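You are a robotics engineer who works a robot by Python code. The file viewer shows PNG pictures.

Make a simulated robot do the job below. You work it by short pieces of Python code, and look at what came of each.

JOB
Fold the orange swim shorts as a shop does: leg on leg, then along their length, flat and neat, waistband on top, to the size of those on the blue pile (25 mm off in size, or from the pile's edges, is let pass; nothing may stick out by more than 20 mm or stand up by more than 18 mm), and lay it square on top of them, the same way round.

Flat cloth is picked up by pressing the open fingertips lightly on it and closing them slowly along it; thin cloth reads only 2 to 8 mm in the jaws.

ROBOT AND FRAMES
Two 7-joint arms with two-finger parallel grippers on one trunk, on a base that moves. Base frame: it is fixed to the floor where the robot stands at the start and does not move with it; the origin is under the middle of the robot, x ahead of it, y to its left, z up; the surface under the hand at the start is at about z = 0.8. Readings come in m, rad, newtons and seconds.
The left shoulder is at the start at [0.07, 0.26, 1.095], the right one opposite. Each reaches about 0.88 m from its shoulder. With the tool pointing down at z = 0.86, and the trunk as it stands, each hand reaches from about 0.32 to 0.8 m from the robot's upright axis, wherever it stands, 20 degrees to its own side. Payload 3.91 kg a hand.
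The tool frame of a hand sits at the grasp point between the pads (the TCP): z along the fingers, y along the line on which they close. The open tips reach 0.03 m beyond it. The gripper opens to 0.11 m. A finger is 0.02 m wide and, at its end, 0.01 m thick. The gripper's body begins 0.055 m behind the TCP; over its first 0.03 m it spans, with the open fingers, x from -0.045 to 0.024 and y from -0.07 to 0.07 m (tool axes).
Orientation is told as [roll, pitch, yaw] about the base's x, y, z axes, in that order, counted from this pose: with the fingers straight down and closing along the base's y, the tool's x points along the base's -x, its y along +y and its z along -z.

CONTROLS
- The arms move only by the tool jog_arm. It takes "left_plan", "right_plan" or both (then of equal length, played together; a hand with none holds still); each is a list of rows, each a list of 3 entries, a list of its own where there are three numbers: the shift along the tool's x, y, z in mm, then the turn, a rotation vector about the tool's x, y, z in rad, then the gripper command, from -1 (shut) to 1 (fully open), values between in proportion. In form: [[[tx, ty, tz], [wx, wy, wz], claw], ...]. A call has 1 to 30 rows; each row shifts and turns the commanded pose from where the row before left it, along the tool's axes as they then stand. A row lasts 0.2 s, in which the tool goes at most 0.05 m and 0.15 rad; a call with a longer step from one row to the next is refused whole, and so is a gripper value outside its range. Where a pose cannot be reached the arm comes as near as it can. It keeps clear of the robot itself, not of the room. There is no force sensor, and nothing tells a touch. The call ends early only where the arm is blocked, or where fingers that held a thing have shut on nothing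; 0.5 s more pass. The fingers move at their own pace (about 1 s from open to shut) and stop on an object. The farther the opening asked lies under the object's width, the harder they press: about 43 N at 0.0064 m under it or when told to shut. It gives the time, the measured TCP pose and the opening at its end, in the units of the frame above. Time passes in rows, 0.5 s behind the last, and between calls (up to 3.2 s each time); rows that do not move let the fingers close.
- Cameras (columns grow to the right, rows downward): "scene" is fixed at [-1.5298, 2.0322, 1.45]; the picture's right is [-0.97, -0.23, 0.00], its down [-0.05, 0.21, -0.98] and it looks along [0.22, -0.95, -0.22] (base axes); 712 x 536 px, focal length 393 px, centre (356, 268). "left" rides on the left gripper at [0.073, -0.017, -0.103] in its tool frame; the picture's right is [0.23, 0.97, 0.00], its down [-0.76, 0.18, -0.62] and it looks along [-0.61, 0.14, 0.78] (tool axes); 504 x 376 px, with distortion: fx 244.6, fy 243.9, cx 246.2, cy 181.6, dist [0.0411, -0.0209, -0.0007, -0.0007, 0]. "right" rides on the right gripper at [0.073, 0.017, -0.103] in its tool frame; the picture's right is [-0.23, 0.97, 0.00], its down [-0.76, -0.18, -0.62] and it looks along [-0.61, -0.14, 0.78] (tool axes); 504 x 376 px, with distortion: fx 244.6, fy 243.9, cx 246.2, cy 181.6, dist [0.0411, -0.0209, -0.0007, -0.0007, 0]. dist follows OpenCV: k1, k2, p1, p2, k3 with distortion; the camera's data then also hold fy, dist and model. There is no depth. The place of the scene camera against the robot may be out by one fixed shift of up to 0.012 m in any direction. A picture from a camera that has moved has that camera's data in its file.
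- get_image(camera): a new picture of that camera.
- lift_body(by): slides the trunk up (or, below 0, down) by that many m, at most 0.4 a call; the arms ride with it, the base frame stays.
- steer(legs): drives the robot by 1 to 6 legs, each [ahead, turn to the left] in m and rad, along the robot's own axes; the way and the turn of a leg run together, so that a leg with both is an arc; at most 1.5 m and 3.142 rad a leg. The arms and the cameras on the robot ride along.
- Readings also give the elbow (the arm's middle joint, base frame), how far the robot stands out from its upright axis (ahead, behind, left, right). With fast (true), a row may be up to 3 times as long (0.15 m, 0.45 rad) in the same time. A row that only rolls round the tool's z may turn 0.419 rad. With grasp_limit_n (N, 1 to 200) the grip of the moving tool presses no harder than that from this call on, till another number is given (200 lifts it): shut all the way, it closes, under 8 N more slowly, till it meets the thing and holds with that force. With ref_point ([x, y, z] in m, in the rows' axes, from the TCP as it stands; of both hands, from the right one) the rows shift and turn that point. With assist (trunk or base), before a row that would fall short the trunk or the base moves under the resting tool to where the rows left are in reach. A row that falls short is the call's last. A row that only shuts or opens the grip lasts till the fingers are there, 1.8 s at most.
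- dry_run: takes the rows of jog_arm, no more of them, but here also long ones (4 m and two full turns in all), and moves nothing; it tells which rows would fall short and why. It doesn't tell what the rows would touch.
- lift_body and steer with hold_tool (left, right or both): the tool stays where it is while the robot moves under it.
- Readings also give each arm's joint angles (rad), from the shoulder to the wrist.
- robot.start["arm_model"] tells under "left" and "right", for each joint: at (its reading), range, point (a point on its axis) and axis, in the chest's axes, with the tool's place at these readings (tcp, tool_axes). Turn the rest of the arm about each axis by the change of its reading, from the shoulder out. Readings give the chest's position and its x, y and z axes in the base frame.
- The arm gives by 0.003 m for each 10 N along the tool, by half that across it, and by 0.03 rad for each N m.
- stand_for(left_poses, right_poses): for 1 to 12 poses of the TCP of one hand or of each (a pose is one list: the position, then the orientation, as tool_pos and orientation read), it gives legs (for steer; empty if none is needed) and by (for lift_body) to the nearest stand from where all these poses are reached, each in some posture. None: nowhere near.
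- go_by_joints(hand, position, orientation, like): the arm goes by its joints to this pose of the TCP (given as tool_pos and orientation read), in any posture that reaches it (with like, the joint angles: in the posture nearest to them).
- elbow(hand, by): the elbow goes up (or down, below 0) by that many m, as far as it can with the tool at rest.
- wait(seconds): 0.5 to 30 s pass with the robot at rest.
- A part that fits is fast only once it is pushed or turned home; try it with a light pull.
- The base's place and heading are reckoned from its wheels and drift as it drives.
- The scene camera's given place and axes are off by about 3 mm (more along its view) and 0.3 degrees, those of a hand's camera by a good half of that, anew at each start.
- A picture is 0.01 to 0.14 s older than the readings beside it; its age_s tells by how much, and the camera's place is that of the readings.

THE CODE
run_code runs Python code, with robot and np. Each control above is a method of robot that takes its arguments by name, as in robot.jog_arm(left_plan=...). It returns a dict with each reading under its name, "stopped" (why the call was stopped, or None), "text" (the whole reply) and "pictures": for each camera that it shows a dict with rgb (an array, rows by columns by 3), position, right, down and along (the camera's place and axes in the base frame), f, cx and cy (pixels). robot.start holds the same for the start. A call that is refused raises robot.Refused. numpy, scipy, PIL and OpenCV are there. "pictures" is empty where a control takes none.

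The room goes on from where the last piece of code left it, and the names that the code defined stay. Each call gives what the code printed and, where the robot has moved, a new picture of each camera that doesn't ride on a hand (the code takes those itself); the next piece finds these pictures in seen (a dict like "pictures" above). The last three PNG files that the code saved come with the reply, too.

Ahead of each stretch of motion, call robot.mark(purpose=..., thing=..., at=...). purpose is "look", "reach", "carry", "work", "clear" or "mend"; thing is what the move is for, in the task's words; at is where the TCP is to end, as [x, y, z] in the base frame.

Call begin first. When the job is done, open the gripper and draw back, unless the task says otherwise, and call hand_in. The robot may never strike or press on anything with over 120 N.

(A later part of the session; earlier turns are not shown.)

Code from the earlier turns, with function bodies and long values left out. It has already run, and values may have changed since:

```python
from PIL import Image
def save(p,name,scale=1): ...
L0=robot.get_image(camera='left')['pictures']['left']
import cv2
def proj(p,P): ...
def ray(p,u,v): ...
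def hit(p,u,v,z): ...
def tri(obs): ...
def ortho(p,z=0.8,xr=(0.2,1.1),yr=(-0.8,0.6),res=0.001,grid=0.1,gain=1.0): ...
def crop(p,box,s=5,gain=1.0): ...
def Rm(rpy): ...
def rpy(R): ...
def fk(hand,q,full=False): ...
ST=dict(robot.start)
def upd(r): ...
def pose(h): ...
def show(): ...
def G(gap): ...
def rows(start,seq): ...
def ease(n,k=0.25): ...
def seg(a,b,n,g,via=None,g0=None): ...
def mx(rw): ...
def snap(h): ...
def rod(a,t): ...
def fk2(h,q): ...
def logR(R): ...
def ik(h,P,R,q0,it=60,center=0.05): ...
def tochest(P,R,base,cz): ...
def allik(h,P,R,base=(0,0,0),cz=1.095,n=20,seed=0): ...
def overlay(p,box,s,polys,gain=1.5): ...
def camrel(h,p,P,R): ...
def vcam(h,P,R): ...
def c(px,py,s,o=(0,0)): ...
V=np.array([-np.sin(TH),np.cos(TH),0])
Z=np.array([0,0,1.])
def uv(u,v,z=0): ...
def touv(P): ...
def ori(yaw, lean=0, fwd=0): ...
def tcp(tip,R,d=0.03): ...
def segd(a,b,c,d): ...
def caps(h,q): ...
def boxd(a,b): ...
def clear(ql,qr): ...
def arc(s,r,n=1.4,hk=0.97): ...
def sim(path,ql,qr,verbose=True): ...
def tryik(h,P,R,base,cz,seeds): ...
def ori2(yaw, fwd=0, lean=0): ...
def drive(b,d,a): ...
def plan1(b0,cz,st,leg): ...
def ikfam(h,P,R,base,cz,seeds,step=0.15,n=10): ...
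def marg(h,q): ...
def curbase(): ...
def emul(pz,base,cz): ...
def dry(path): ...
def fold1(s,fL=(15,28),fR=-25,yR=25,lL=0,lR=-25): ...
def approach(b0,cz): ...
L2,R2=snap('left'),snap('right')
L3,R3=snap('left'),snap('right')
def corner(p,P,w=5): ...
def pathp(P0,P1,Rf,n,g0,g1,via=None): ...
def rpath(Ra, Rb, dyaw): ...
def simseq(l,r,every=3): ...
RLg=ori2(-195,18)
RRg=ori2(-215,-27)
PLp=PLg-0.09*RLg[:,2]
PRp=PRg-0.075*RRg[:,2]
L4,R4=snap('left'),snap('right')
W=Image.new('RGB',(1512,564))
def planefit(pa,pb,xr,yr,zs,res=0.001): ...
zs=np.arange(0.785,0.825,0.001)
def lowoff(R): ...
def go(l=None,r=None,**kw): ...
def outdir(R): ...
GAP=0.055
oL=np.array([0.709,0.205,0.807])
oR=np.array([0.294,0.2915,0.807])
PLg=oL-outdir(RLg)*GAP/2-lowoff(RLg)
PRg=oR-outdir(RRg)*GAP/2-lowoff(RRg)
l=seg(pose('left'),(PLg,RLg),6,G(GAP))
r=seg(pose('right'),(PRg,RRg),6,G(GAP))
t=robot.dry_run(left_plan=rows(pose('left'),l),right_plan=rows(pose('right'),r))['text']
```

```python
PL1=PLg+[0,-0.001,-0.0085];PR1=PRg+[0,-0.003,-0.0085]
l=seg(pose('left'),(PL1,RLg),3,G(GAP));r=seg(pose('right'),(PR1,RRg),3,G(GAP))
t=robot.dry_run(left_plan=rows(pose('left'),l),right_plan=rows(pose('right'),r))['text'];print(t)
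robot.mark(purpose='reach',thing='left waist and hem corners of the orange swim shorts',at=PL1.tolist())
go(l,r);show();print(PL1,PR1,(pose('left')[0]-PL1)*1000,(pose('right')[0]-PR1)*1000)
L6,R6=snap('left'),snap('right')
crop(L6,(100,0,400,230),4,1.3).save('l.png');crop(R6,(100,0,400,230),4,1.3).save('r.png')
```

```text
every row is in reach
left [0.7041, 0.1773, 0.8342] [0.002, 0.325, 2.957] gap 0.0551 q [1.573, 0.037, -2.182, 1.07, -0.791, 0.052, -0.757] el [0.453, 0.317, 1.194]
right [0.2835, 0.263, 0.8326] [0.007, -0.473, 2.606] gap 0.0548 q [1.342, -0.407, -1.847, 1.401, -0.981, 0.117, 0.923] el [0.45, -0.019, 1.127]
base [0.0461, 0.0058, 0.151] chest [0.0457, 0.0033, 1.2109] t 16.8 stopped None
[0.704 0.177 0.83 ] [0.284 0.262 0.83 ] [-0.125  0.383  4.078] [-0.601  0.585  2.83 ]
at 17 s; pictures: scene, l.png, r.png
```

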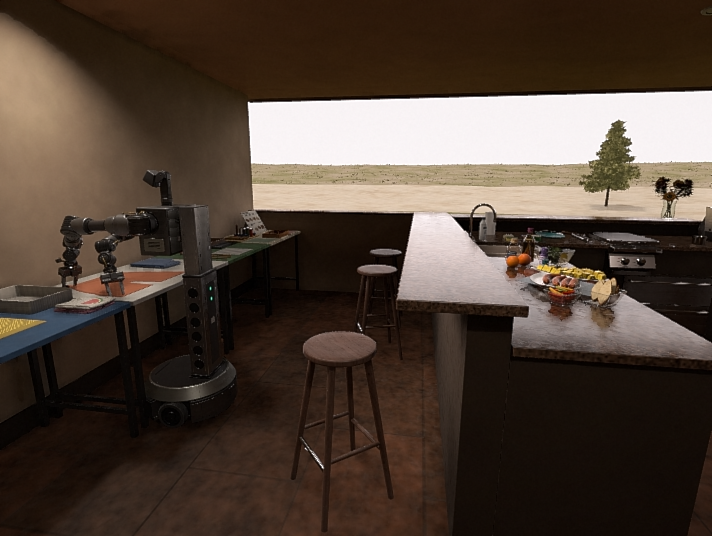

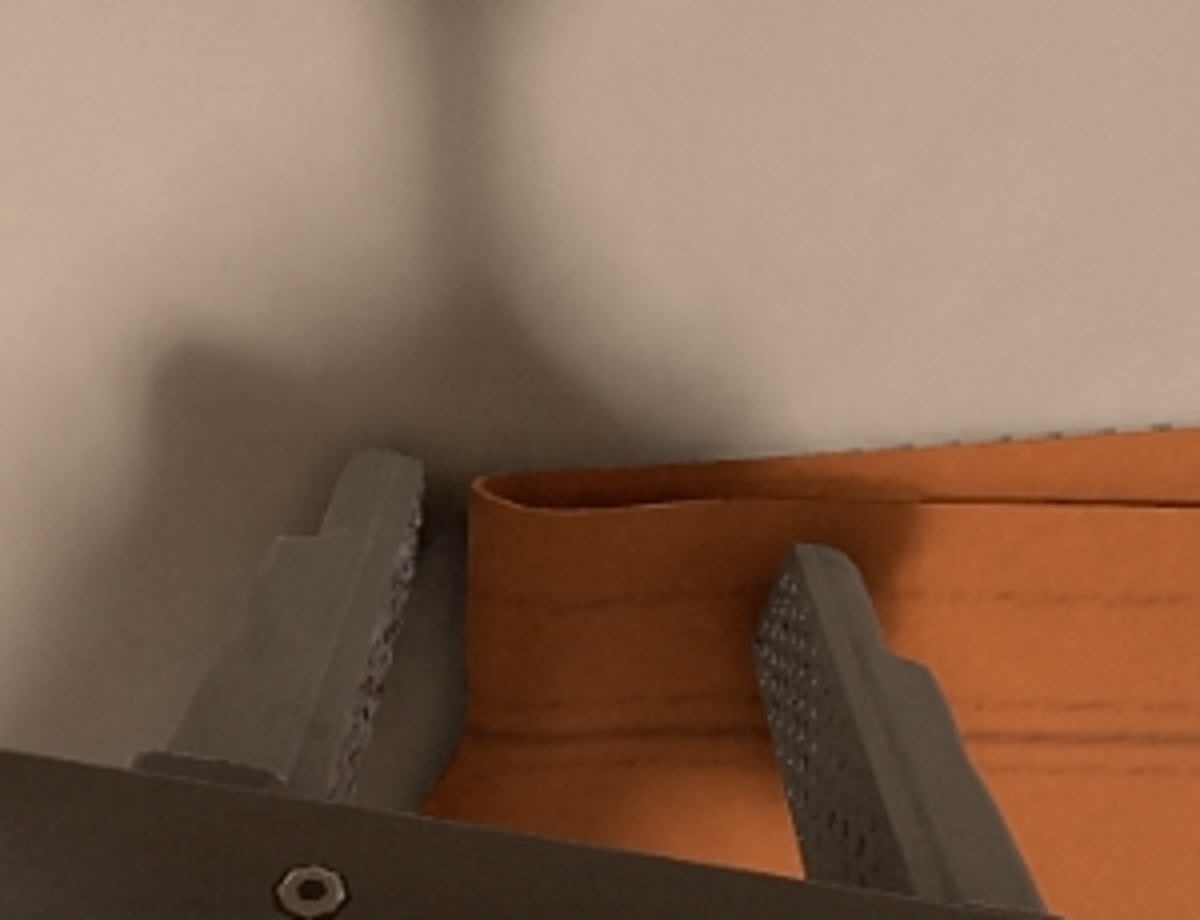

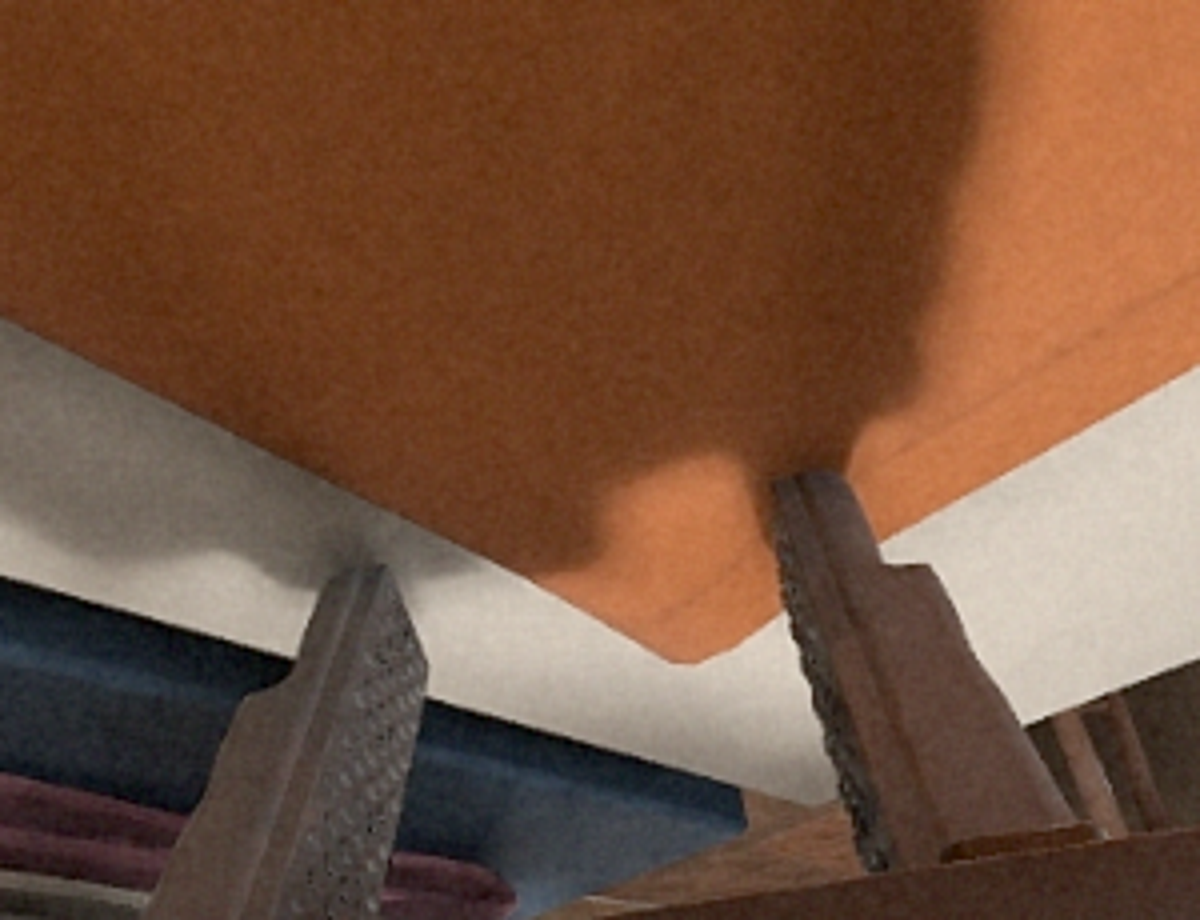

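```python
def comp(cmd,meas,tg):
    Pc,Rc=cmd;Pm,Rm_=meas;Pt,Rt=tg
    return Pc+Rc@Rm_.T@(Pt-Pm),Rc@Rm_.T@Rt
CMD={}
cl=comp((PLp,RLg),(np.array([0.6567,0.1763,0.9154]),Rm([-0.002,0.314,2.953])),(PLg,RLg));CMD['left']=comp(cl,(np.array([0.7043,0.1782,0.8393]),Rm([0,0.311,2.964])),(PL1,RLg))
cr=comp((PRp,RRg),(np.array([0.3128,0.2397,0.8951]),Rm([0.005,-0.471,2.604])),(PRg,RRg));CMD['right']=comp(cr,(np.array([0.2841,0.2657,0.839]),Rm([-0.007,-0.471,2.613])),(PR1,RRg))
for h in CMD:print(h,CMD[h][0],rpy(CMD[h][1]))
def plans(l,r):
    a={}
    if l:a['left_plan']=rows(CMD['left'],l)
    if r:a['right_plan']=rows(CMD['right'],r)
    return a
def chk(l=None,r=None):
    t=robot.dry_run(**plans(l,r))['text'];print(t);return t.startswith('every')
def go(l=None,r=None,**kw):
    res=upd(robot.jog_arm(**plans(l,r),**kw))
    for h,s in(('left',l),('right',r)):
        if s:CMD[h]=(s[-1][0],s[-1][1])
    if res['stopped'] or 'short' in res['text']:print('!!',res['text'])
    if res['stopped']:
        for h in CMD:CMD[h]=pose(h)
    for h in CMD:print(h,'meas-cmd mm',(pose(h)[0]-CMD[h][0])*1000,'rot',logR(pose(h)[1]@CMD[h][1].T))
    return res
def pinch(h,R,gap0,inw,dz=0,gaps=None,share=0.5):
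    P0=CMD[h][0];out=[]
    gaps=gaps if gaps is not None else list(np.linspace(gap0,0.013,8)[1:])+[0,0,0]
    for i,g in enumerate(gaps):out.append((P0+inw*(gap0-max(g,0.004))*share+Z*dz*min(1,(i+1)/2),R,G(g)))
    return out
l=pinch('left',RLg,GAP,-outdir(RLg),0.0015);r=pinch('right',RRg,GAP,-outdir(RRg),0.0003)
robot.mark(purpose='reach',thing='left waist and hem corners of the orange swim shorts',at=l[-1][0].tolist())
go(l,r);show()
L7,R7=snap('left'),snap('right')
crop(L7,(100,0,400,230),4,1.3).save('l.png');crop(R7,(100,0,400,230),4,1.3).save('r.png')
```

```text
left [0.704 0.177 0.83 ] [0.002 0.317 2.958]
right [0.284 0.262 0.83 ] [ 0.002 -0.472  2.611]
left meas-cmd mm [0.28  0.943 3.339] rot [ 0.003 -0.002  0.005]
right meas-cmd mm [0.447 0.721 3.157] rot [ 0.001 -0.001 -0.003]
left [0.6995, 0.1525, 0.835] [-0.004, 0.316, 2.962] gap 0.0051 q [1.571, -0.012, -2.168, 1.059, -0.824, 0.042, -0.719] el [0.455, 0.299, 1.193]
right [0.2711, 0.2408, 0.833] [-0.002, -0.471, 2.607] gap 0.0041 q [1.332, -0.356, -1.836, 1.534, -0.984, 0.042, 0.979] el [0.46, -0.035, 1.121]
base [0.0461, 0.0058, 0.152] chest [0.0461, 0.0034, 1.2106] t 18.9 stopped None
at 19 s; pictures: scene, l.png, r.png
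```

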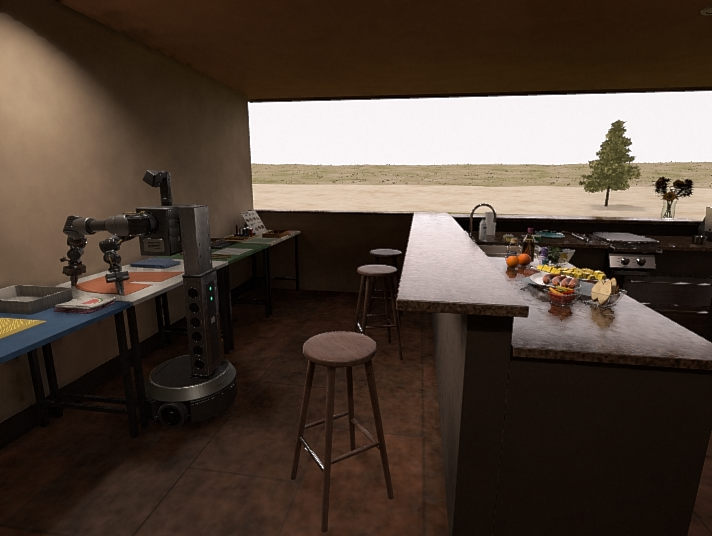

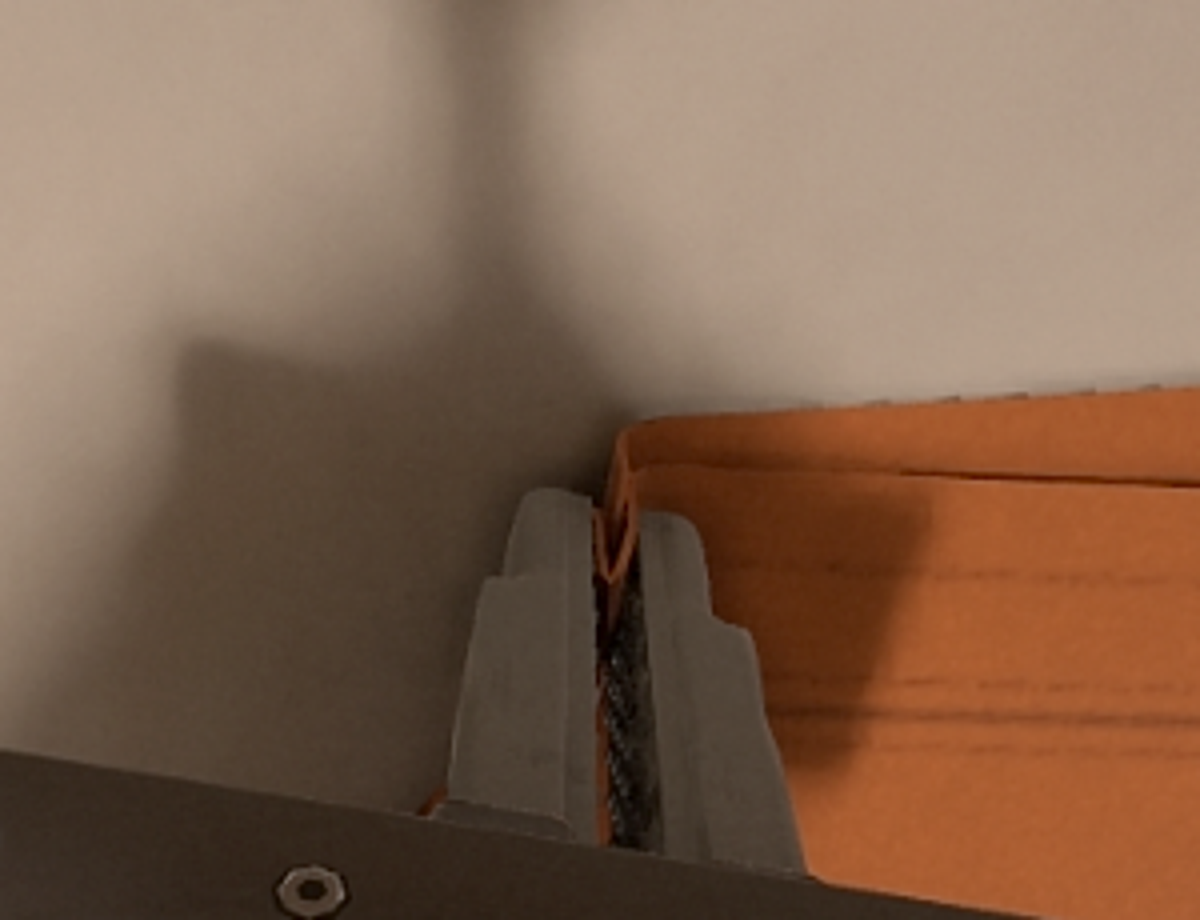

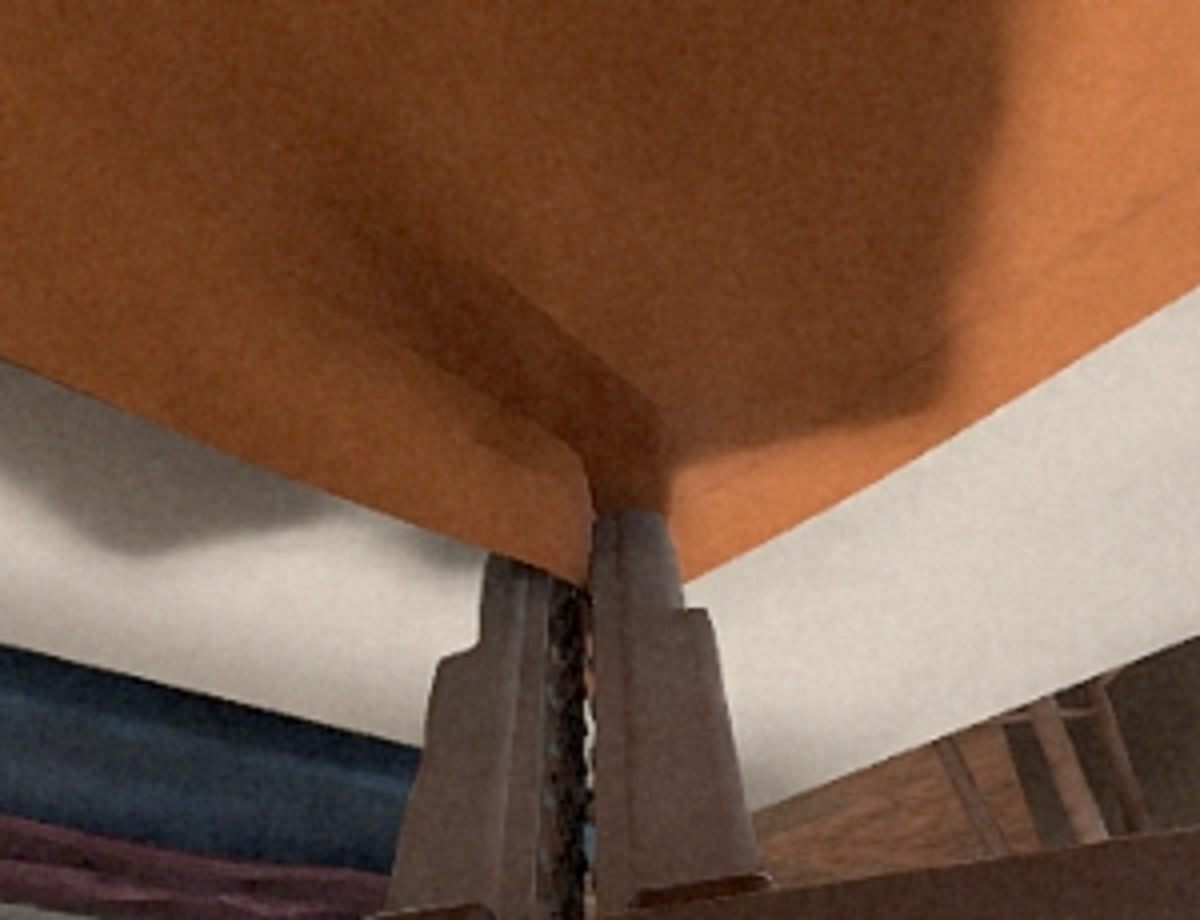

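```python
TH=np.radians(4.3);O=np.array([0.452,-0.022,0]);U=np.array([np.cos(TH),np.sin(TH),0]);V=np.array([-np.sin(TH),np.cos(TH),0]);ZT=0.80
def tip(pz): return pz[0]+0.03*pz[1][:,2]
tL,tR=tip(pose('left')),tip(pose('right'));aL,aR=touv(tL),touv(tR);print(aL,aR,tL[2],tR[2])
def fold1(s,fmid=24,fend=22,lL=-10,lR=-25):
    b=np.sin(np.pi*s)
    v,z=arc(s,aL[1],1.45,0.92);RL=ori2(-194.8+25*s,18+(fend-18)*s+(fmid-20)*b,lL*max(0,2*s-1));PL=tcp(uv(aL[0]-0.003*b,v,tL[2]+z+0.012*s),RL)
    v,z=arc(s,aR[1],1.45,0.95);RR=ori2(-214.8+62*s,-27+7*s-6*b,lR*min(1,s*1.6));PR=tcp(uv(aR[0]+0.003*b,v,tR[2]+z+0.012*s),RR)
    return (PL,RL),(PR,RR)
b0=curbase();cz=ST['chest position'][2]
for st,leg in((0.44,(-0.06,-38)),(0.46,(-0.05,-38))):
    path=plan1(b0,cz,st,(leg[0],np.radians(leg[1])))
    print(st,leg,dry(path));sim(path,ST['left_joint angles'],ST['right_joint angles'])
```

```text
[0.269 0.153] [-0.172  0.283] 0.8064856455034674 0.8062666047808398
0.44 (-0.06, -38) left hand would fall short: row 12 (row 12: joint 3 at its end (1 is at the shoulder); short by 0.023 m and 0.035 rad; another posture of the arm reaches the last pose; with assist the robot looks for a place from which the rows are in reach)
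s0.00 L 0.000 0.00 [ 1.44  0.04 -1.81  0.98 -1.04 -0.15 -0.96] R 0.000 0.00 [ 1.28 -0.34 -1.77  1.53 -1.07  0.    0.94] arm 0.055 chest 0.132
s0.15 L 0.000 0.00 [ 1.52  0.01 -1.74  1.06 -1.14 -0.22 -0.81] R 0.000 0.00 [ 1.53 -0.16 -1.68  1.9  -0.98  0.15  1.01] arm 0.083 chest 0.084
s0.29 L 0.000 0.00 [ 1.61 -0.09 -1.76  1.05 -1.19 -0.19 -0.64] R 0.000 0.00 [ 1.69  0.08 -1.58  2.19 -0.92  0.29  0.97] arm 0.095 chest 0.072
s0.44 L 0.000 0.00 [ 1.67 -0.26 -1.78  0.89 -1.23 -0.12 -0.55] R 0.000 0.00 [ 1.82  0.39 -1.47  2.42 -0.87  0.49  0.87] arm 0.115 chest 0.062
turn0.3 L 0.000 0.00 [ 1.73  0.06 -1.87  1.21 -1.21 -0.14 -0.33] R 0.000 0.00 [ 1.85  0.18 -1.54  2.16 -0.9   0.63  0.59] arm 0.128 chest 0.082
turn0.7 L 0.000 0.00 [ 1.78  0.35 -1.95  1.45 -1.22 -0.17 -0.18] R 0.000 0.00 [ 1.92 -0.04 -1.62  1.89 -0.91  0.79  0.33] arm 0.134 chest 0.090
turn1.0 L 0.000 0.00 [ 1.83  0.67 -2.    1.64 -1.25 -0.23 -0.09] R 0.000 0.00 [ 2.02 -0.29 -1.72  1.6  -0.89  0.99  0.07] arm 0.117 chest 0.085
s0.55 L 0.000 0.00 [ 1.83  0.5  -2.03  1.5  -1.26 -0.17 -0.02] R 0.000 0.00 [ 2.03 -0.09 -1.8   1.7  -0.95  1.02 -0.24] arm 0.145 chest 0.138
s0.66 L 0.000 0.00 [ 1.76  0.33 -2.04  1.28 -1.28 -0.14 -0.01] R 0.000 0.00 [ 1.97  0.04 -1.91  1.74 -1.03  0.93 -0.57] arm 0.156 chest 0.182
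s0.78 L 0.000 0.00 [ 1.66  0.17 -2.02  1.   -1.31 -0.12 -0.07] R 0.000 0.00 [ 1.89  0.12 -2.    1.74 -1.1   0.79 -0.86] arm 0.169 chest 0.223
s0.89 L 0.000 0.00 [ 1.52 -0.03 -1.94  0.52 -1.35 -0.15 -0.29] R 0.000 0.00 [ 1.77  0.21 -2.05  1.7  -1.14  0.61 -1.12] arm 0.187 chest 0.245
s1.00 L 0.020 0.03 [ 1.36 -0.27 -2.55  0.08 -1.23  0.44 -0.23] R 0.000 0.00 [ 1.59  0.27 -2.05  1.59 -1.16  0.41 -1.39] arm 0.153 chest 0.218
0.46 (-0.05, -38) left hand would fall short: row 12 (row 12: joint 3 at its end (1 is at the shoulder); short by 0.013 m and 0.017 rad; another posture of the arm reaches the last pose; with assist the robot looks for a place from which the rows are in reach)
s0.00 L 0.000 0.00 [ 1.44  0.04 -1.81  0.98 -1.04 -0.15 -0.96] R 0.000 0.00 [ 1.28 -0.34 -1.77  1.53 -1.07  0.    0.94] arm 0.055 chest 0.132
s0.15 L 0.000 0.00 [ 1.52  0.01 -1.74  1.06 -1.15 -0.22 -0.8 ] R 0.000 0.00 [ 1.54 -0.15 -1.67  1.91 -0.98  0.15  1.01] arm 0.084 chest 0.083
s0.31 L 0.000 0.00 [ 1.61 -0.1  -1.76  1.04 -1.19 -0.18 -0.63] R 0.000 0.00 [ 1.7   0.1  -1.57  2.21 -0.91  0.3   0.97] arm 0.096 chest 0.070
s0.46 L 0.000 0.00 [ 1.68 -0.29 -1.78  0.84 -1.24 -0.12 -0.56] R 0.000 0.00 [ 1.84  0.44 -1.46  2.45 -0.86  0.53  0.85] arm 0.118 chest 0.061
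turn0.3 L 0.000 0.00 [ 1.74  0.03 -1.88  1.2  -1.22 -0.13 -0.31] R 0.000 0.00 [ 1.86  0.23 -1.52  2.2  -0.9   0.65  0.57] arm 0.131 chest 0.082
turn0.7 L 0.000 0.00 [ 1.8   0.33 -1.96  1.46 -1.22 -0.16 -0.14] R 0.000 0.00 [ 1.93  0.01 -1.61  1.93 -0.91  0.8   0.31] arm 0.136 chest 0.090
turn1.0 L 0.000 0.00 [ 1.85  0.65 -2.02  1.67 -1.26 -0.22 -0.04] R 0.000 0.00 [ 2.02 -0.24 -1.7   1.66 -0.9   0.98  0.06] arm 0.126 chest 0.085
s0.57 L 0.000 0.00 [ 1.83  0.48 -2.05  1.52 -1.27 -0.17  0.03] R 0.000 0.00 [ 2.02 -0.05 -1.79  1.75 -0.96  0.98 -0.25] arm 0.147 chest 0.136
s0.68 L 0.000 0.00 [ 1.76  0.32 -2.06  1.32 -1.28 -0.14  0.04] R 0.000 0.00 [ 1.96  0.06 -1.9   1.79 -1.03  0.89 -0.57] arm 0.157 chest 0.177
s0.78 L 0.000 0.00 [ 1.67  0.17 -2.04  1.05 -1.31 -0.12 -0.02] R 0.000 0.00 [ 1.88  0.15 -1.98  1.79 -1.1   0.75 -0.84] arm 0.170 chest 0.217
s0.89 L 0.000 0.00 [ 1.53  0.   -1.97  0.64 -1.35 -0.14 -0.2 ] R 0.000 0.00 [ 1.76  0.23 -2.04  1.74 -1.14  0.58 -1.11] arm 0.190 chest 0.237
s1.00 L 0.013 0.02 [ 1.37 -0.27 -2.55  0.12 -1.23  0.43 -0.2 ] R 0.000 0.00 [ 1.59  0.29 -2.04  1.64 -1.16  0.39 -1.37] arm 0.155 chest 0.219
at 19 s; pictures: scene
```

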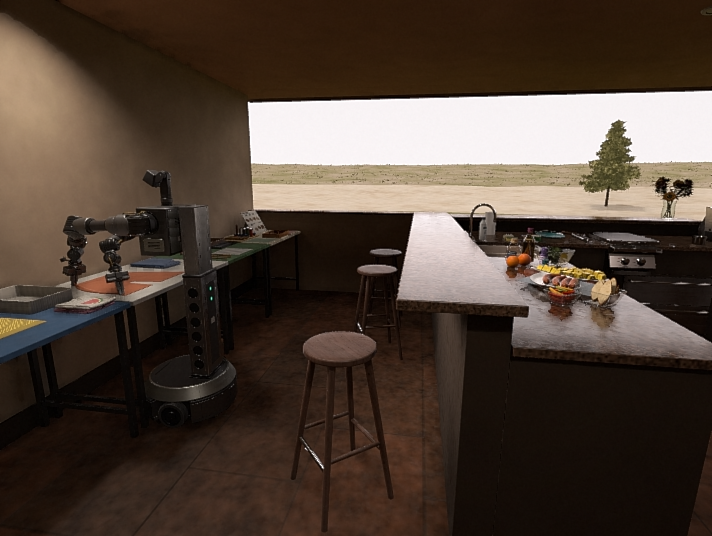

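```python
def fold1(s,fmid=26,fend=29,lL=0,lR=-25):
    b=np.sin(np.pi*s)
    v,z=arc(s,aL[1],1.45,0.92);RL=ori2(-194.8+22*s,18+(fend-18)*s+(fmid-(18+fend)/2)*b,lL*max(0,2*s-1));PL=tcp(uv(aL[0]-0.003*b,v,tL[2]+z+0.012*s),RL)
    v,z=arc(s,aR[1],1.45,0.95);RR=ori2(-214.8+62*s,-27+7*s-6*b,lR*min(1,s*1.6));PR=tcp(uv(aR[0]+0.003*b,v,tR[2]+z+0.012*s),RR)
    return (PL,RL),(PR,RR)
for st,leg in((0.45,(-0.035,-39)),):
    path=plan1(b0,cz,st,(leg[0],np.radians(leg[1])))
    e=path[-1];path.append(('rel',e[1],cz,(e[3][0]-0.04*V+0.02*Z,e[3][1]),(e[4][0]-0.04*V+0.02*Z,e[4][1])))
    print(st,leg,dry(path));sim(path,ST['left_joint angles'],ST['right_joint angles'])
ss=0.45*ease(14);l=[(*fold1(s)[0],-1) for s in ss];r=[(*fold1(s)[1],-1) for s in ss]
print([mx(v) for v in plans(l,r).values()]);chk(l,r)
```

```text
0.45 (-0.035, -39) every row is in reach
s0.00 L 0.000 0.00 [ 1.44  0.04 -1.81  0.98 -1.04 -0.15 -0.96] R 0.000 0.00 [ 1.28 -0.34 -1.77  1.53 -1.07  0.    0.94] arm 0.055 chest 0.132
s0.15 L 0.000 0.00 [ 1.52  0.02 -1.73  1.07 -1.14 -0.23 -0.81] R 0.000 0.00 [ 1.53 -0.16 -1.67  1.9  -0.98  0.15  1.01] arm 0.085 chest 0.083
s0.30 L 0.000 0.00 [ 1.6  -0.08 -1.75  1.07 -1.18 -0.21 -0.64] R 0.000 0.00 [ 1.7   0.09 -1.57  2.2  -0.91  0.3   0.97] arm 0.098 chest 0.071
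s0.45 L 0.000 0.00 [ 1.67 -0.25 -1.77  0.93 -1.22 -0.17 -0.55] R 0.000 0.00 [ 1.83  0.42 -1.46  2.44 -0.86  0.51  0.86] arm 0.119 chest 0.062
turn0.3 L 0.000 0.00 [ 1.74  0.08 -1.88  1.29 -1.21 -0.18 -0.28] R 0.000 0.00 [ 1.85  0.2  -1.52  2.19 -0.89  0.63  0.6 ] arm 0.129 chest 0.075
turn0.7 L 0.000 0.00 [ 1.81  0.38 -1.97  1.57 -1.22 -0.22 -0.1 ] R 0.000 0.00 [ 1.92 -0.02 -1.6   1.95 -0.9   0.77  0.36] arm 0.133 chest 0.076
turn1.0 L 0.000 0.00 [ 1.87  0.7  -2.03  1.8  -1.27 -0.28  0.02] R 0.000 0.00 [ 2.01 -0.27 -1.68  1.69 -0.88  0.95  0.12] arm 0.114 chest 0.064
s0.56 L 0.000 0.00 [ 1.85  0.55 -2.05  1.68 -1.26 -0.26  0.11] R 0.000 0.00 [ 2.01 -0.07 -1.75  1.79 -0.94  0.97 -0.19] arm 0.144 chest 0.118
s0.67 L 0.000 0.00 [ 1.78  0.42 -2.04  1.54 -1.26 -0.27  0.15] R 0.000 0.00 [ 1.96  0.06 -1.87  1.83 -1.02  0.88 -0.52] arm 0.158 chest 0.161
s0.78 L 0.000 0.00 [ 1.69  0.31 -2.01  1.37 -1.26 -0.29  0.14] R 0.000 0.00 [ 1.88  0.15 -1.96  1.83 -1.09  0.74 -0.8 ] arm 0.170 chest 0.203
s0.89 L 0.000 0.00 [ 1.58  0.22 -1.95  1.17 -1.27 -0.34  0.1 ] R 0.000 0.00 [ 1.76  0.23 -2.02  1.79 -1.13  0.57 -1.07] arm 0.184 chest 0.224
s1.00 L 0.000 0.00 [ 1.45  0.14 -1.84  0.93 -1.26 -0.44 -0.02] R 0.000 0.00 [ 1.58  0.29 -2.04  1.68 -1.15  0.37 -1.35] arm 0.202 chest 0.253
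rel L 0.000 0.00 [ 1.43  0.01 -1.71  0.68 -1.28 -0.47 -0.19] R 0.000 0.00 [ 1.64  0.35 -2.06  1.65 -1.18  0.43 -1.45] arm 0.202 chest 0.253
[(np.float64(17.47704834919215), np.float64(0.019704052882592454)), (np.float64(32.74211318775866), np.float64(0.053048510817929655))]
every row is in reach
at 19 s; pictures: scene
```

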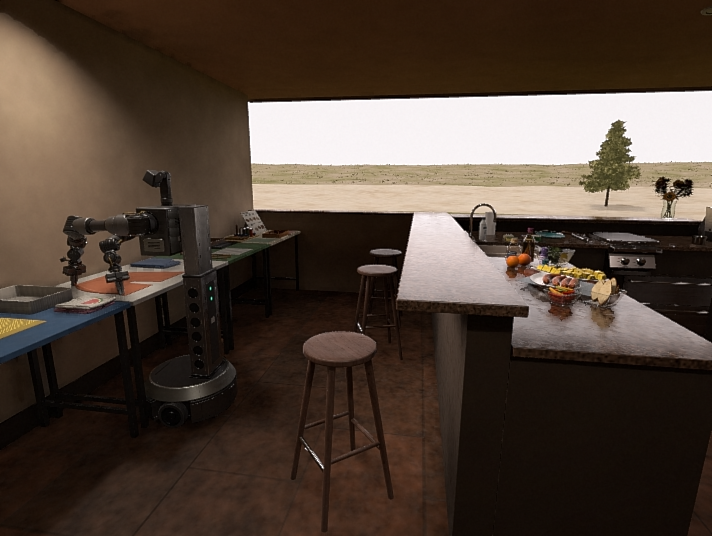

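```python
def views(name='r.png',gain=1.3):
    a,b=snap('left'),snap('right');W=Image.new('RGB',(1512,564))
    for i,p in enumerate((a,b)):W.paste(crop(p,(0,0,504,376),3,gain).resize((756,564),Image.LANCZOS),(756*i,0))
    W.save(name);s=snap('scene');crop(s,(40,190,220,315),7,1.4).save('s.png');return a,b,s
ss=0.45*ease(16);l=[(*fold1(s)[0],-1) for s in ss];r=[(*fold1(s)[1],-1) for s in ss]
robot.mark(purpose='work',thing='fold the left leg of the orange swim shorts onto the right',at=fold1(1)[1][0].tolist())
go(l,r);show()
L8,R8,S8=views()
```

```text
left meas-cmd mm [ 0.386  0.113 -0.093] rot [ 0.005  0.004 -0.001]
right meas-cmd mm [ 0.209 -0.181  0.758] rot [-0.002 -0.004  0.001]
left [0.703, 0.0213, 0.9735] [-0.005, 0.44, 3.128] gap 0.0049 q [1.77, -0.267, -1.995, 1.004, -1.082, 0.01, -0.401] el [0.445, 0.199, 1.268]
right [0.2961, -0.0007, 1.0938] [-0.36, -0.525, -3.004] gap 0.0038 q [1.733, 0.391, -1.316, 2.44, -0.998, 0.522, 0.881] el [0.524, -0.304, 1.276]
base [0.0461, 0.0058, 0.151] chest [0.047, 0.0032, 1.2096] t 22.7 stopped None
at 24 s; pictures: scene, r.png, s.png
```

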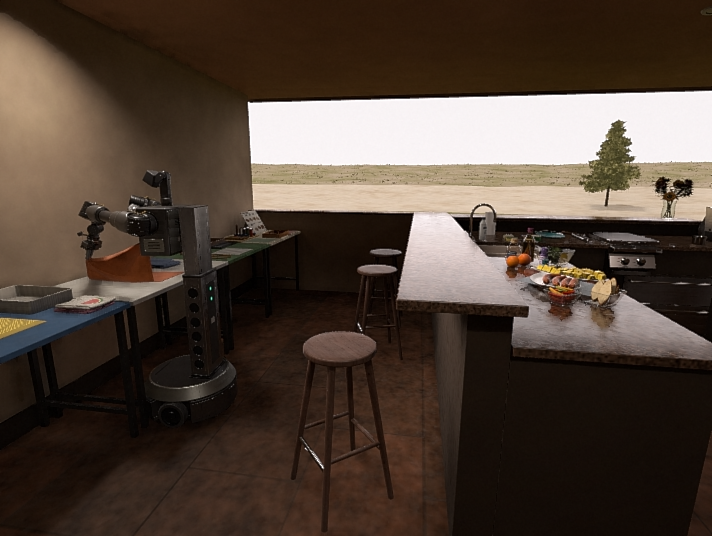

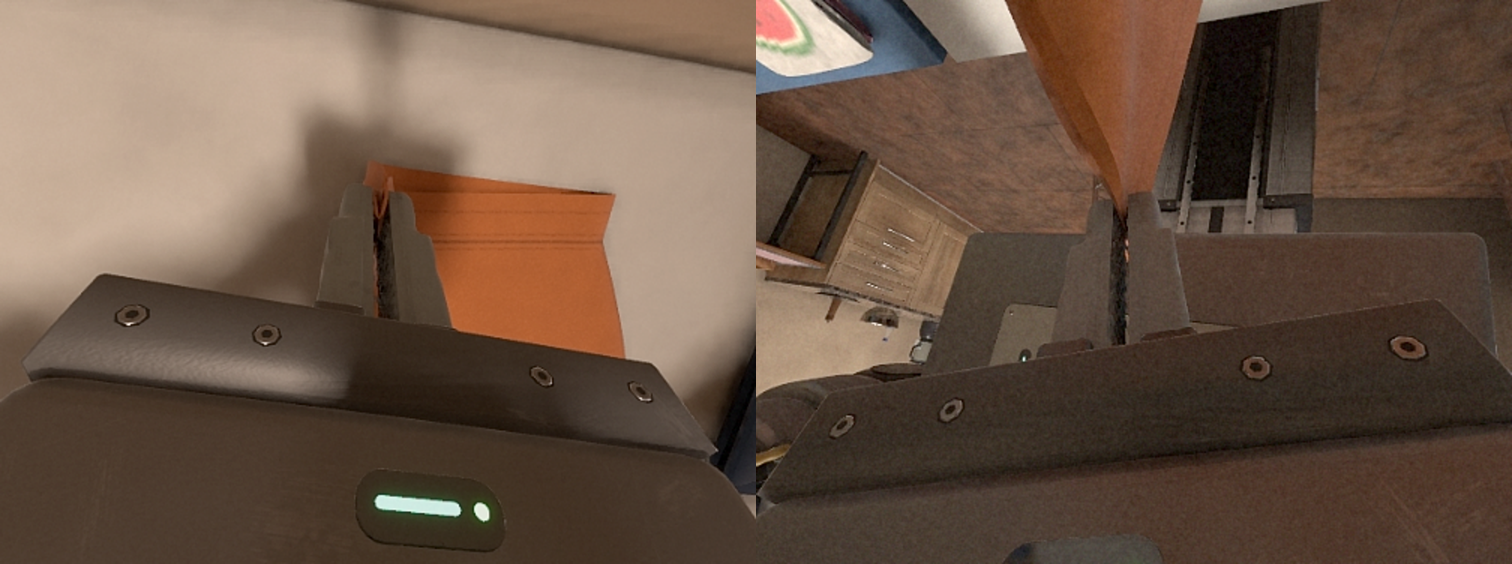

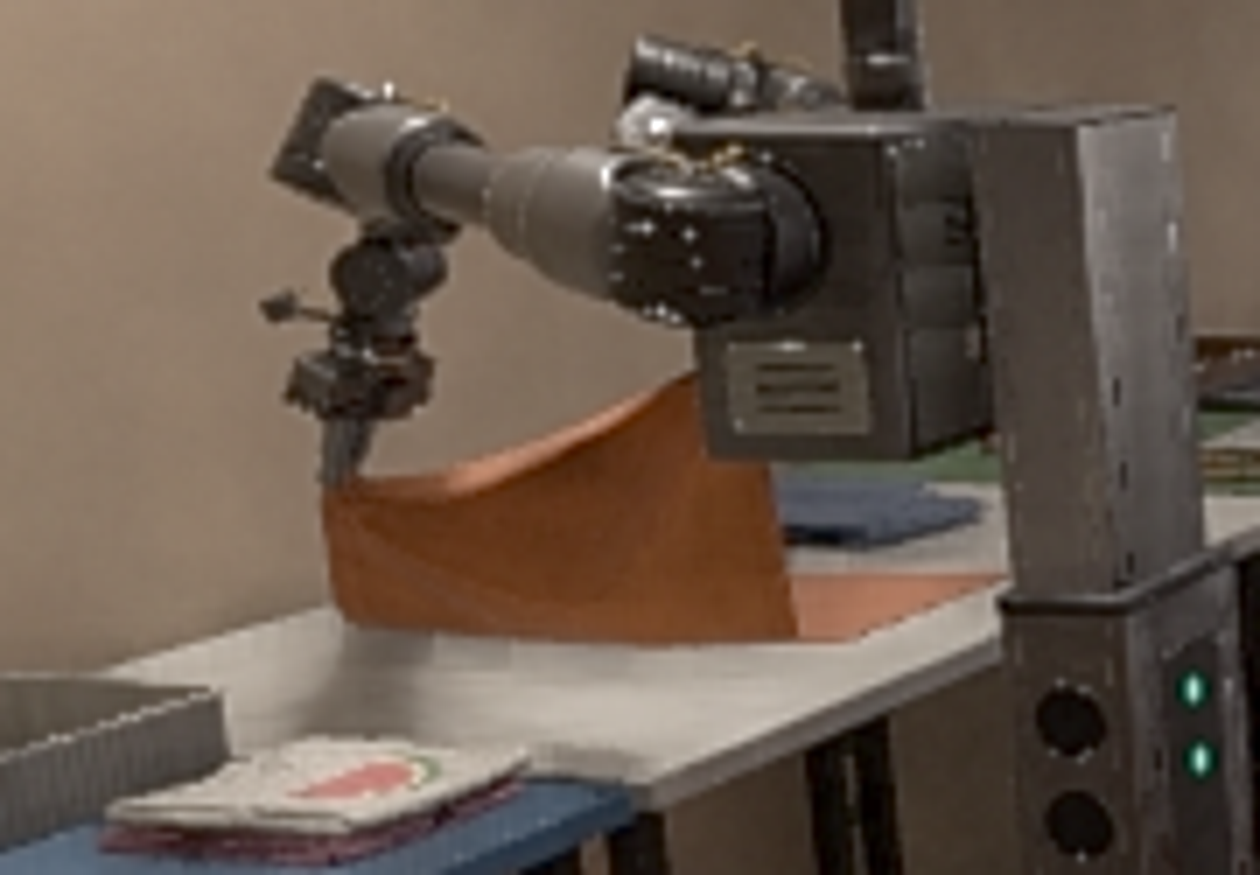

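```python
robot.mark(purpose='work',thing='fold the left leg of the orange swim shorts onto the right',at=CMD['right'][0].tolist())
res=upd(robot.steer(legs=[[-0.035,float(np.radians(-39))]],hold_tool='both'));show();print(res['text'][-300:])
for h in CMD:print(h,'meas-cmd mm',(pose(h)[0]-CMD[h][0])*1000,'rot',logR(pose(h)[1]@CMD[h][1].T))
L9,R9,S9=views()
A=ortho(L8,0.804,(0.6,0.9),(-0.3,0.1),0.0006,0.05,1.3);B=ortho(L9,0.804,(0.6,0.9),(-0.3,0.1),0.0006,0.05,1.3)
W=Image.new('RGB',(2*A.width,A.height));W.paste(A,(0,0));W.paste(B,(A.width,0));W.save('o.png')
```

```text
left [0.7031, 0.02, 0.9729] [0.002, 0.445, 3.124] gap 0.0049 q [1.826, 0.257, -2.019, 1.503, -1.145, -0.171, -0.129] el [0.523, 0.233, 1.291]
right [0.2962, -0.0007, 1.0931] [-0.358, -0.525, -3.012] gap 0.0038 q [1.798, 0.044, -1.445, 2.028, -1.066, 0.689, 0.429] el [0.405, -0.33, 1.3]
base [0.0291, 0.0033, -0.215] chest [0.0287, 0.0041, 1.2101] t 30.7 stopped stopped in leg 1: the robot was blocked (the scanner: something stands in the base's way); the commanded pose is now the measured one
5]
stands out: [0.69, 0.28, 0.41, 0.32]
chest position: [0.0287, 0.0041, 1.2101]
chest axes: [[0.977, -0.2133, -0.0003], [0.2133, 0.977, -0.0001], [0.0003, 0.0, 1.0]]
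stopped in leg 1: the robot was blocked (the scanner: something stands in the base's way); the commanded pose is now the measured one
left meas-cmd mm [ 0.486 -1.187 -0.693] rot [-0.002 -0.001 -0.008]
right meas-cmd mm [ 0.309 -0.181  0.058] rot [-0.004 -0.004 -0.006]
at 31 s; pictures: scene, r.png, s.png, o.png
```

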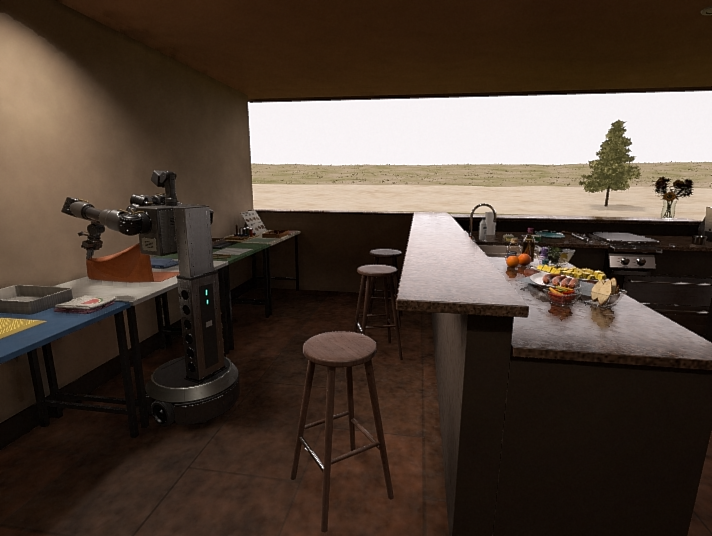

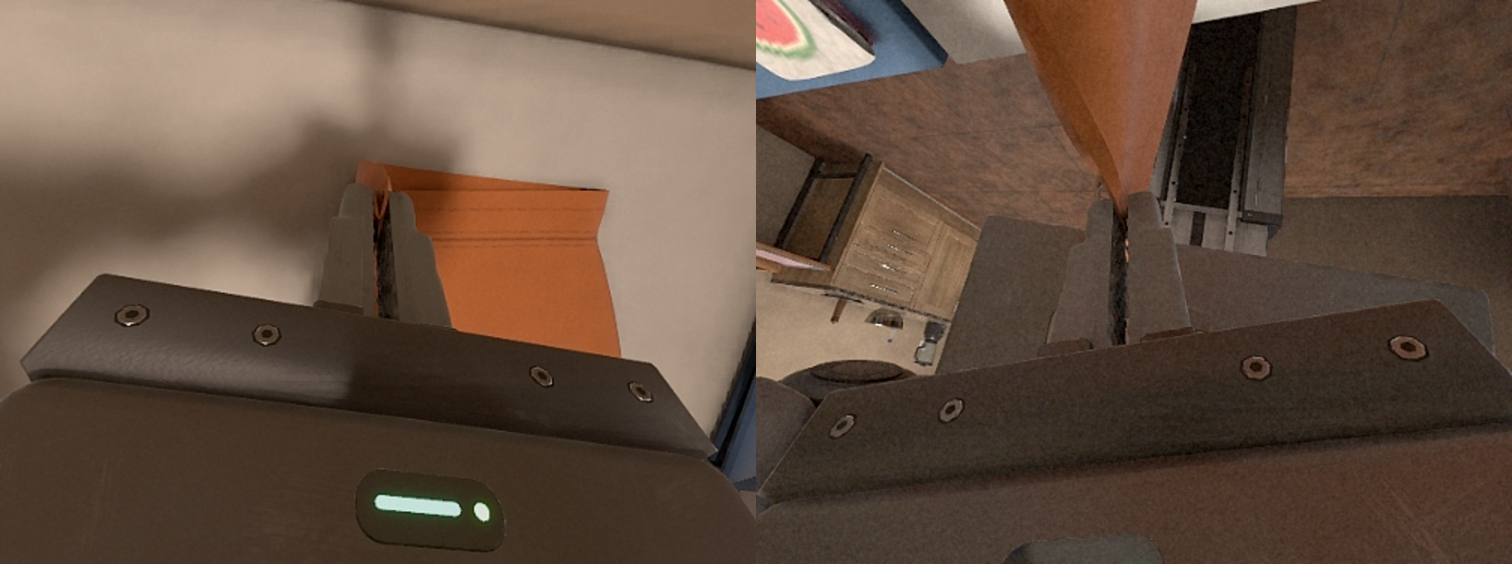

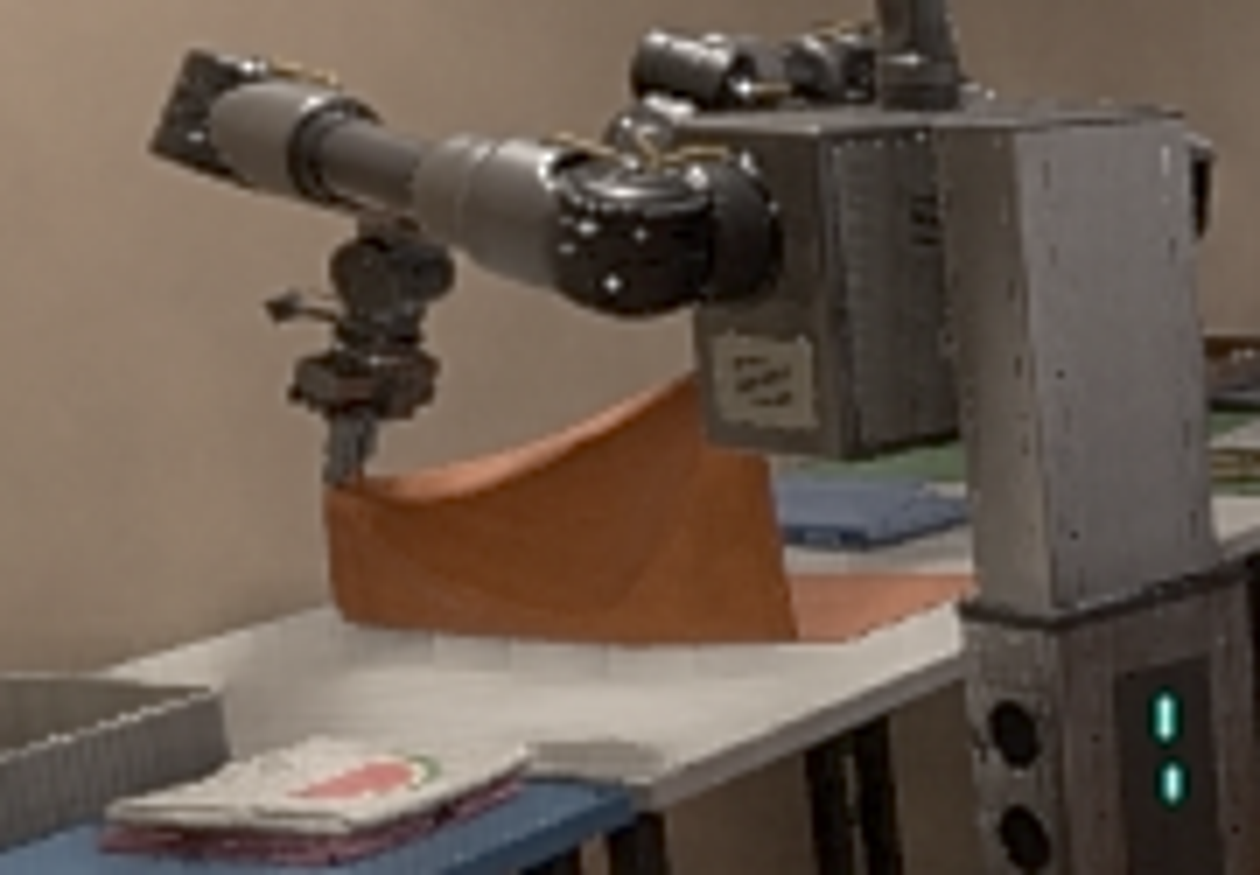

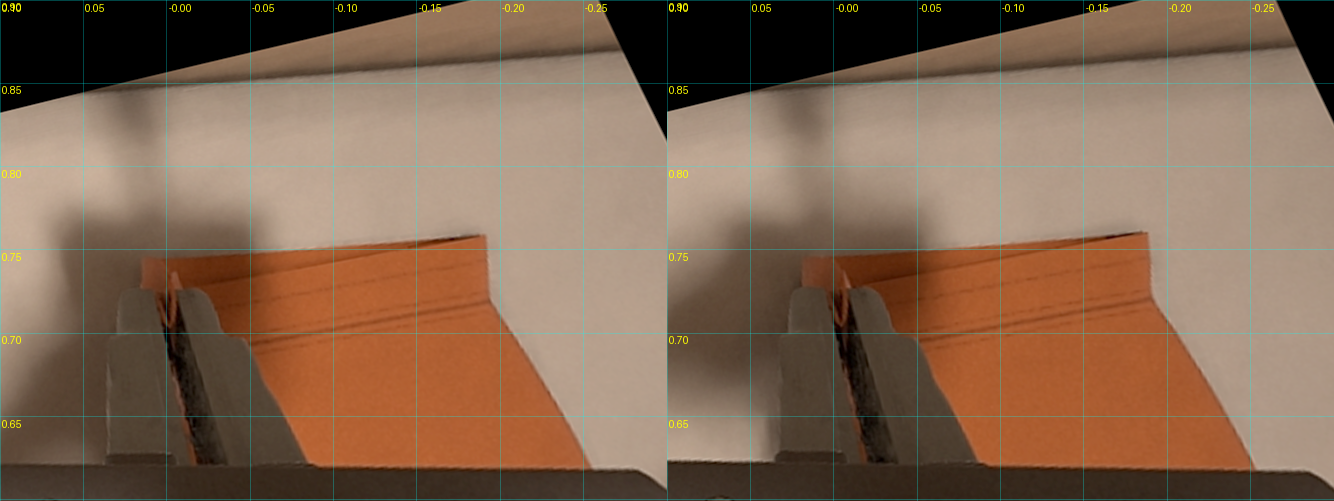

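```python
for h in CMD:CMD[h]=pose(h)
def mkfold(fend,yend,lL,lR):
    def f(s):
        b=np.sin(np.pi*s);w=(s-0.45)/0.55;ww=min(1,w*1.4)
        v,z=arc(s,aL[1],1.5,0.92);RL=ori2(-185+(yend+185)*w,25.5+(fend-25.5)*ww,lL*w);PL=tcp(uv(aL[0]-0.003*b+0.004*w,v+0.003*w,tL[2]+z+0.014*s),RL)
        v,z=arc(s,aR[1],1.5,0.95);RR=ori2(-214.8+62*s,-27+7*s-6*b,-18+(lR+18)*ww);PR=tcp(uv(aR[0]+0.003*b,v+0.001*w,tR[2]+z+0.014*s),RR)
        return (PL,RL),(PR,RR)
    return f
for args in((32,-180,0,-35),(38,-180,0,-35),(42,-180,-8,-35),(38,-190,0,-35)):
    f=mkfold(*args);ss=0.45+0.55*ease(18);l=[(*f(s)[0],-1) for s in ss];r=[(*f(s)[1],-1) for s in ss]
    l.append((l[-1][0]-0.035*V+0.01*Z,l[-1][1],-1));r.append((r[-1][0]-0.035*V+0.01*Z,r[-1][1],-1))
    print(args);chk(l,r);simseq(l,r,6)
```

```text
(32, -180, 0, -35)
every row is in reach
 0 L 0.000 0.00 [ 1.8   0.26 -1.96  1.49 -1.2  -0.19 -0.14] R 0.000 0.00 [ 1.88  0.07 -1.54  2.05 -0.92  0.73  0.44] arm 0.132 chest 0.077
 6 L 0.000 0.00 [ 1.71  0.04 -1.92  1.23 -1.22 -0.25 -0.14] R 0.000 0.00 [ 1.87  0.48 -1.69  2.23 -1.    0.72 -0.12] arm 0.156 chest 0.121
12 L 0.000 0.00 [ 1.48 -0.16 -1.75  0.81 -1.2  -0.48 -0.37] R 0.000 0.00 [ 1.66  0.8  -1.87  2.17 -1.13  0.48 -0.93] arm 0.190 chest 0.170
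18 L 0.000 0.00 [ 1.16 -0.3  -0.96  0.49 -0.64 -1.13 -1.39] R 0.000 0.00 [ 1.49  0.93 -1.9   1.97 -1.17  0.34 -1.41] arm 0.213 chest 0.204
(38, -180, 0, -35)
every row is in reach
 0 L 0.000 0.00 [ 1.8   0.26 -1.96  1.49 -1.2  -0.2  -0.14] R 0.000 0.00 [ 1.88  0.07 -1.54  2.05 -0.92  0.73  0.44] arm 0.131 chest 0.077
 6 L 0.000 0.00 [ 1.71  0.05 -1.92  1.28 -1.22 -0.33 -0.1 ] R 0.000 0.00 [ 1.87  0.48 -1.69  2.23 -1.    0.72 -0.12] arm 0.147 chest 0.121
12 L 0.000 0.00 [ 1.45 -0.13 -1.73  0.91 -1.2  -0.65 -0.32] R 0.000 0.00 [ 1.66  0.8  -1.87  2.17 -1.13  0.48 -0.93] arm 0.173 chest 0.170
18 L 0.000 0.00 [ 1.21 -0.29 -1.23  0.53 -0.78 -1.03 -1.07] R 0.000 0.00 [ 1.49  0.93 -1.9   1.97 -1.17  0.34 -1.41] arm 0.195 chest 0.207
(42, -180, -8, -35)
left hand would fall short: row 19 (row 19: the arm would meet the robot's body; short by 0.005 m and 0.0 rad; another posture of the arm reaches the last pose; with assist the robot looks for a place from which the rows are in reach)
 0 L 0.000 0.00 [ 1.8   0.26 -1.96  1.49 -1.2  -0.2  -0.14] R 0.000 0.00 [ 1.88  0.07 -1.54  2.05 -0.92  0.73  0.44] arm 0.131 chest 0.077
 6 L 0.000 0.00 [ 1.71  0.01 -1.95  1.26 -1.25 -0.34 -0.09] R 0.000 0.00 [ 1.87  0.48 -1.69  2.23 -1.    0.72 -0.12] arm 0.135 chest 0.121
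12 L 0.000 0.00 [ 1.42 -0.2  -1.71  0.81 -1.24 -0.76 -0.38] R 0.000 0.00 [ 1.66  0.8  -1.87  2.17 -1.13  0.48 -0.93] arm 0.152 chest 0.170
18 L 0.000 0.00 [ 1.13 -0.33 -1.16  0.52 -0.45 -1.23 -1.48] R 0.000 0.00 [ 1.49  0.93 -1.9   1.97 -1.17  0.34 -1.41] arm 0.170 chest 0.192
(38, -190, 0, -35)
every row is in reach
 0 L 0.000 0.00 [ 1.8   0.26 -1.96  1.49 -1.2  -0.2  -0.14] R 0.000 0.00 [ 1.88  0.07 -1.54  2.05 -0.92  0.73  0.44] arm 0.131 chest 0.077
 6 L 0.000 0.00 [ 1.7   0.08 -1.9   1.31 -1.2  -0.34 -0.17] R 0.000 0.00 [ 1.87  0.48 -1.69  2.23 -1.    0.72 -0.12] arm 0.152 chest 0.121
12 L 0.000 0.00 [ 1.45 -0.05 -1.72  1.04 -1.13 -0.65 -0.43] R 0.000 0.00 [ 1.66  0.8  -1.87  2.17 -1.13  0.48 -0.93] arm 0.186 chest 0.170
18 L 0.000 0.00 [ 1.28 -0.21 -1.48  0.66 -0.9  -0.79 -0.9 ] R 0.000 0.00 [ 1.49  0.93 -1.9   1.97 -1.17  0.34 -1.41] arm 0.212 chest 0.220
at 31 s; pictures: scene
```

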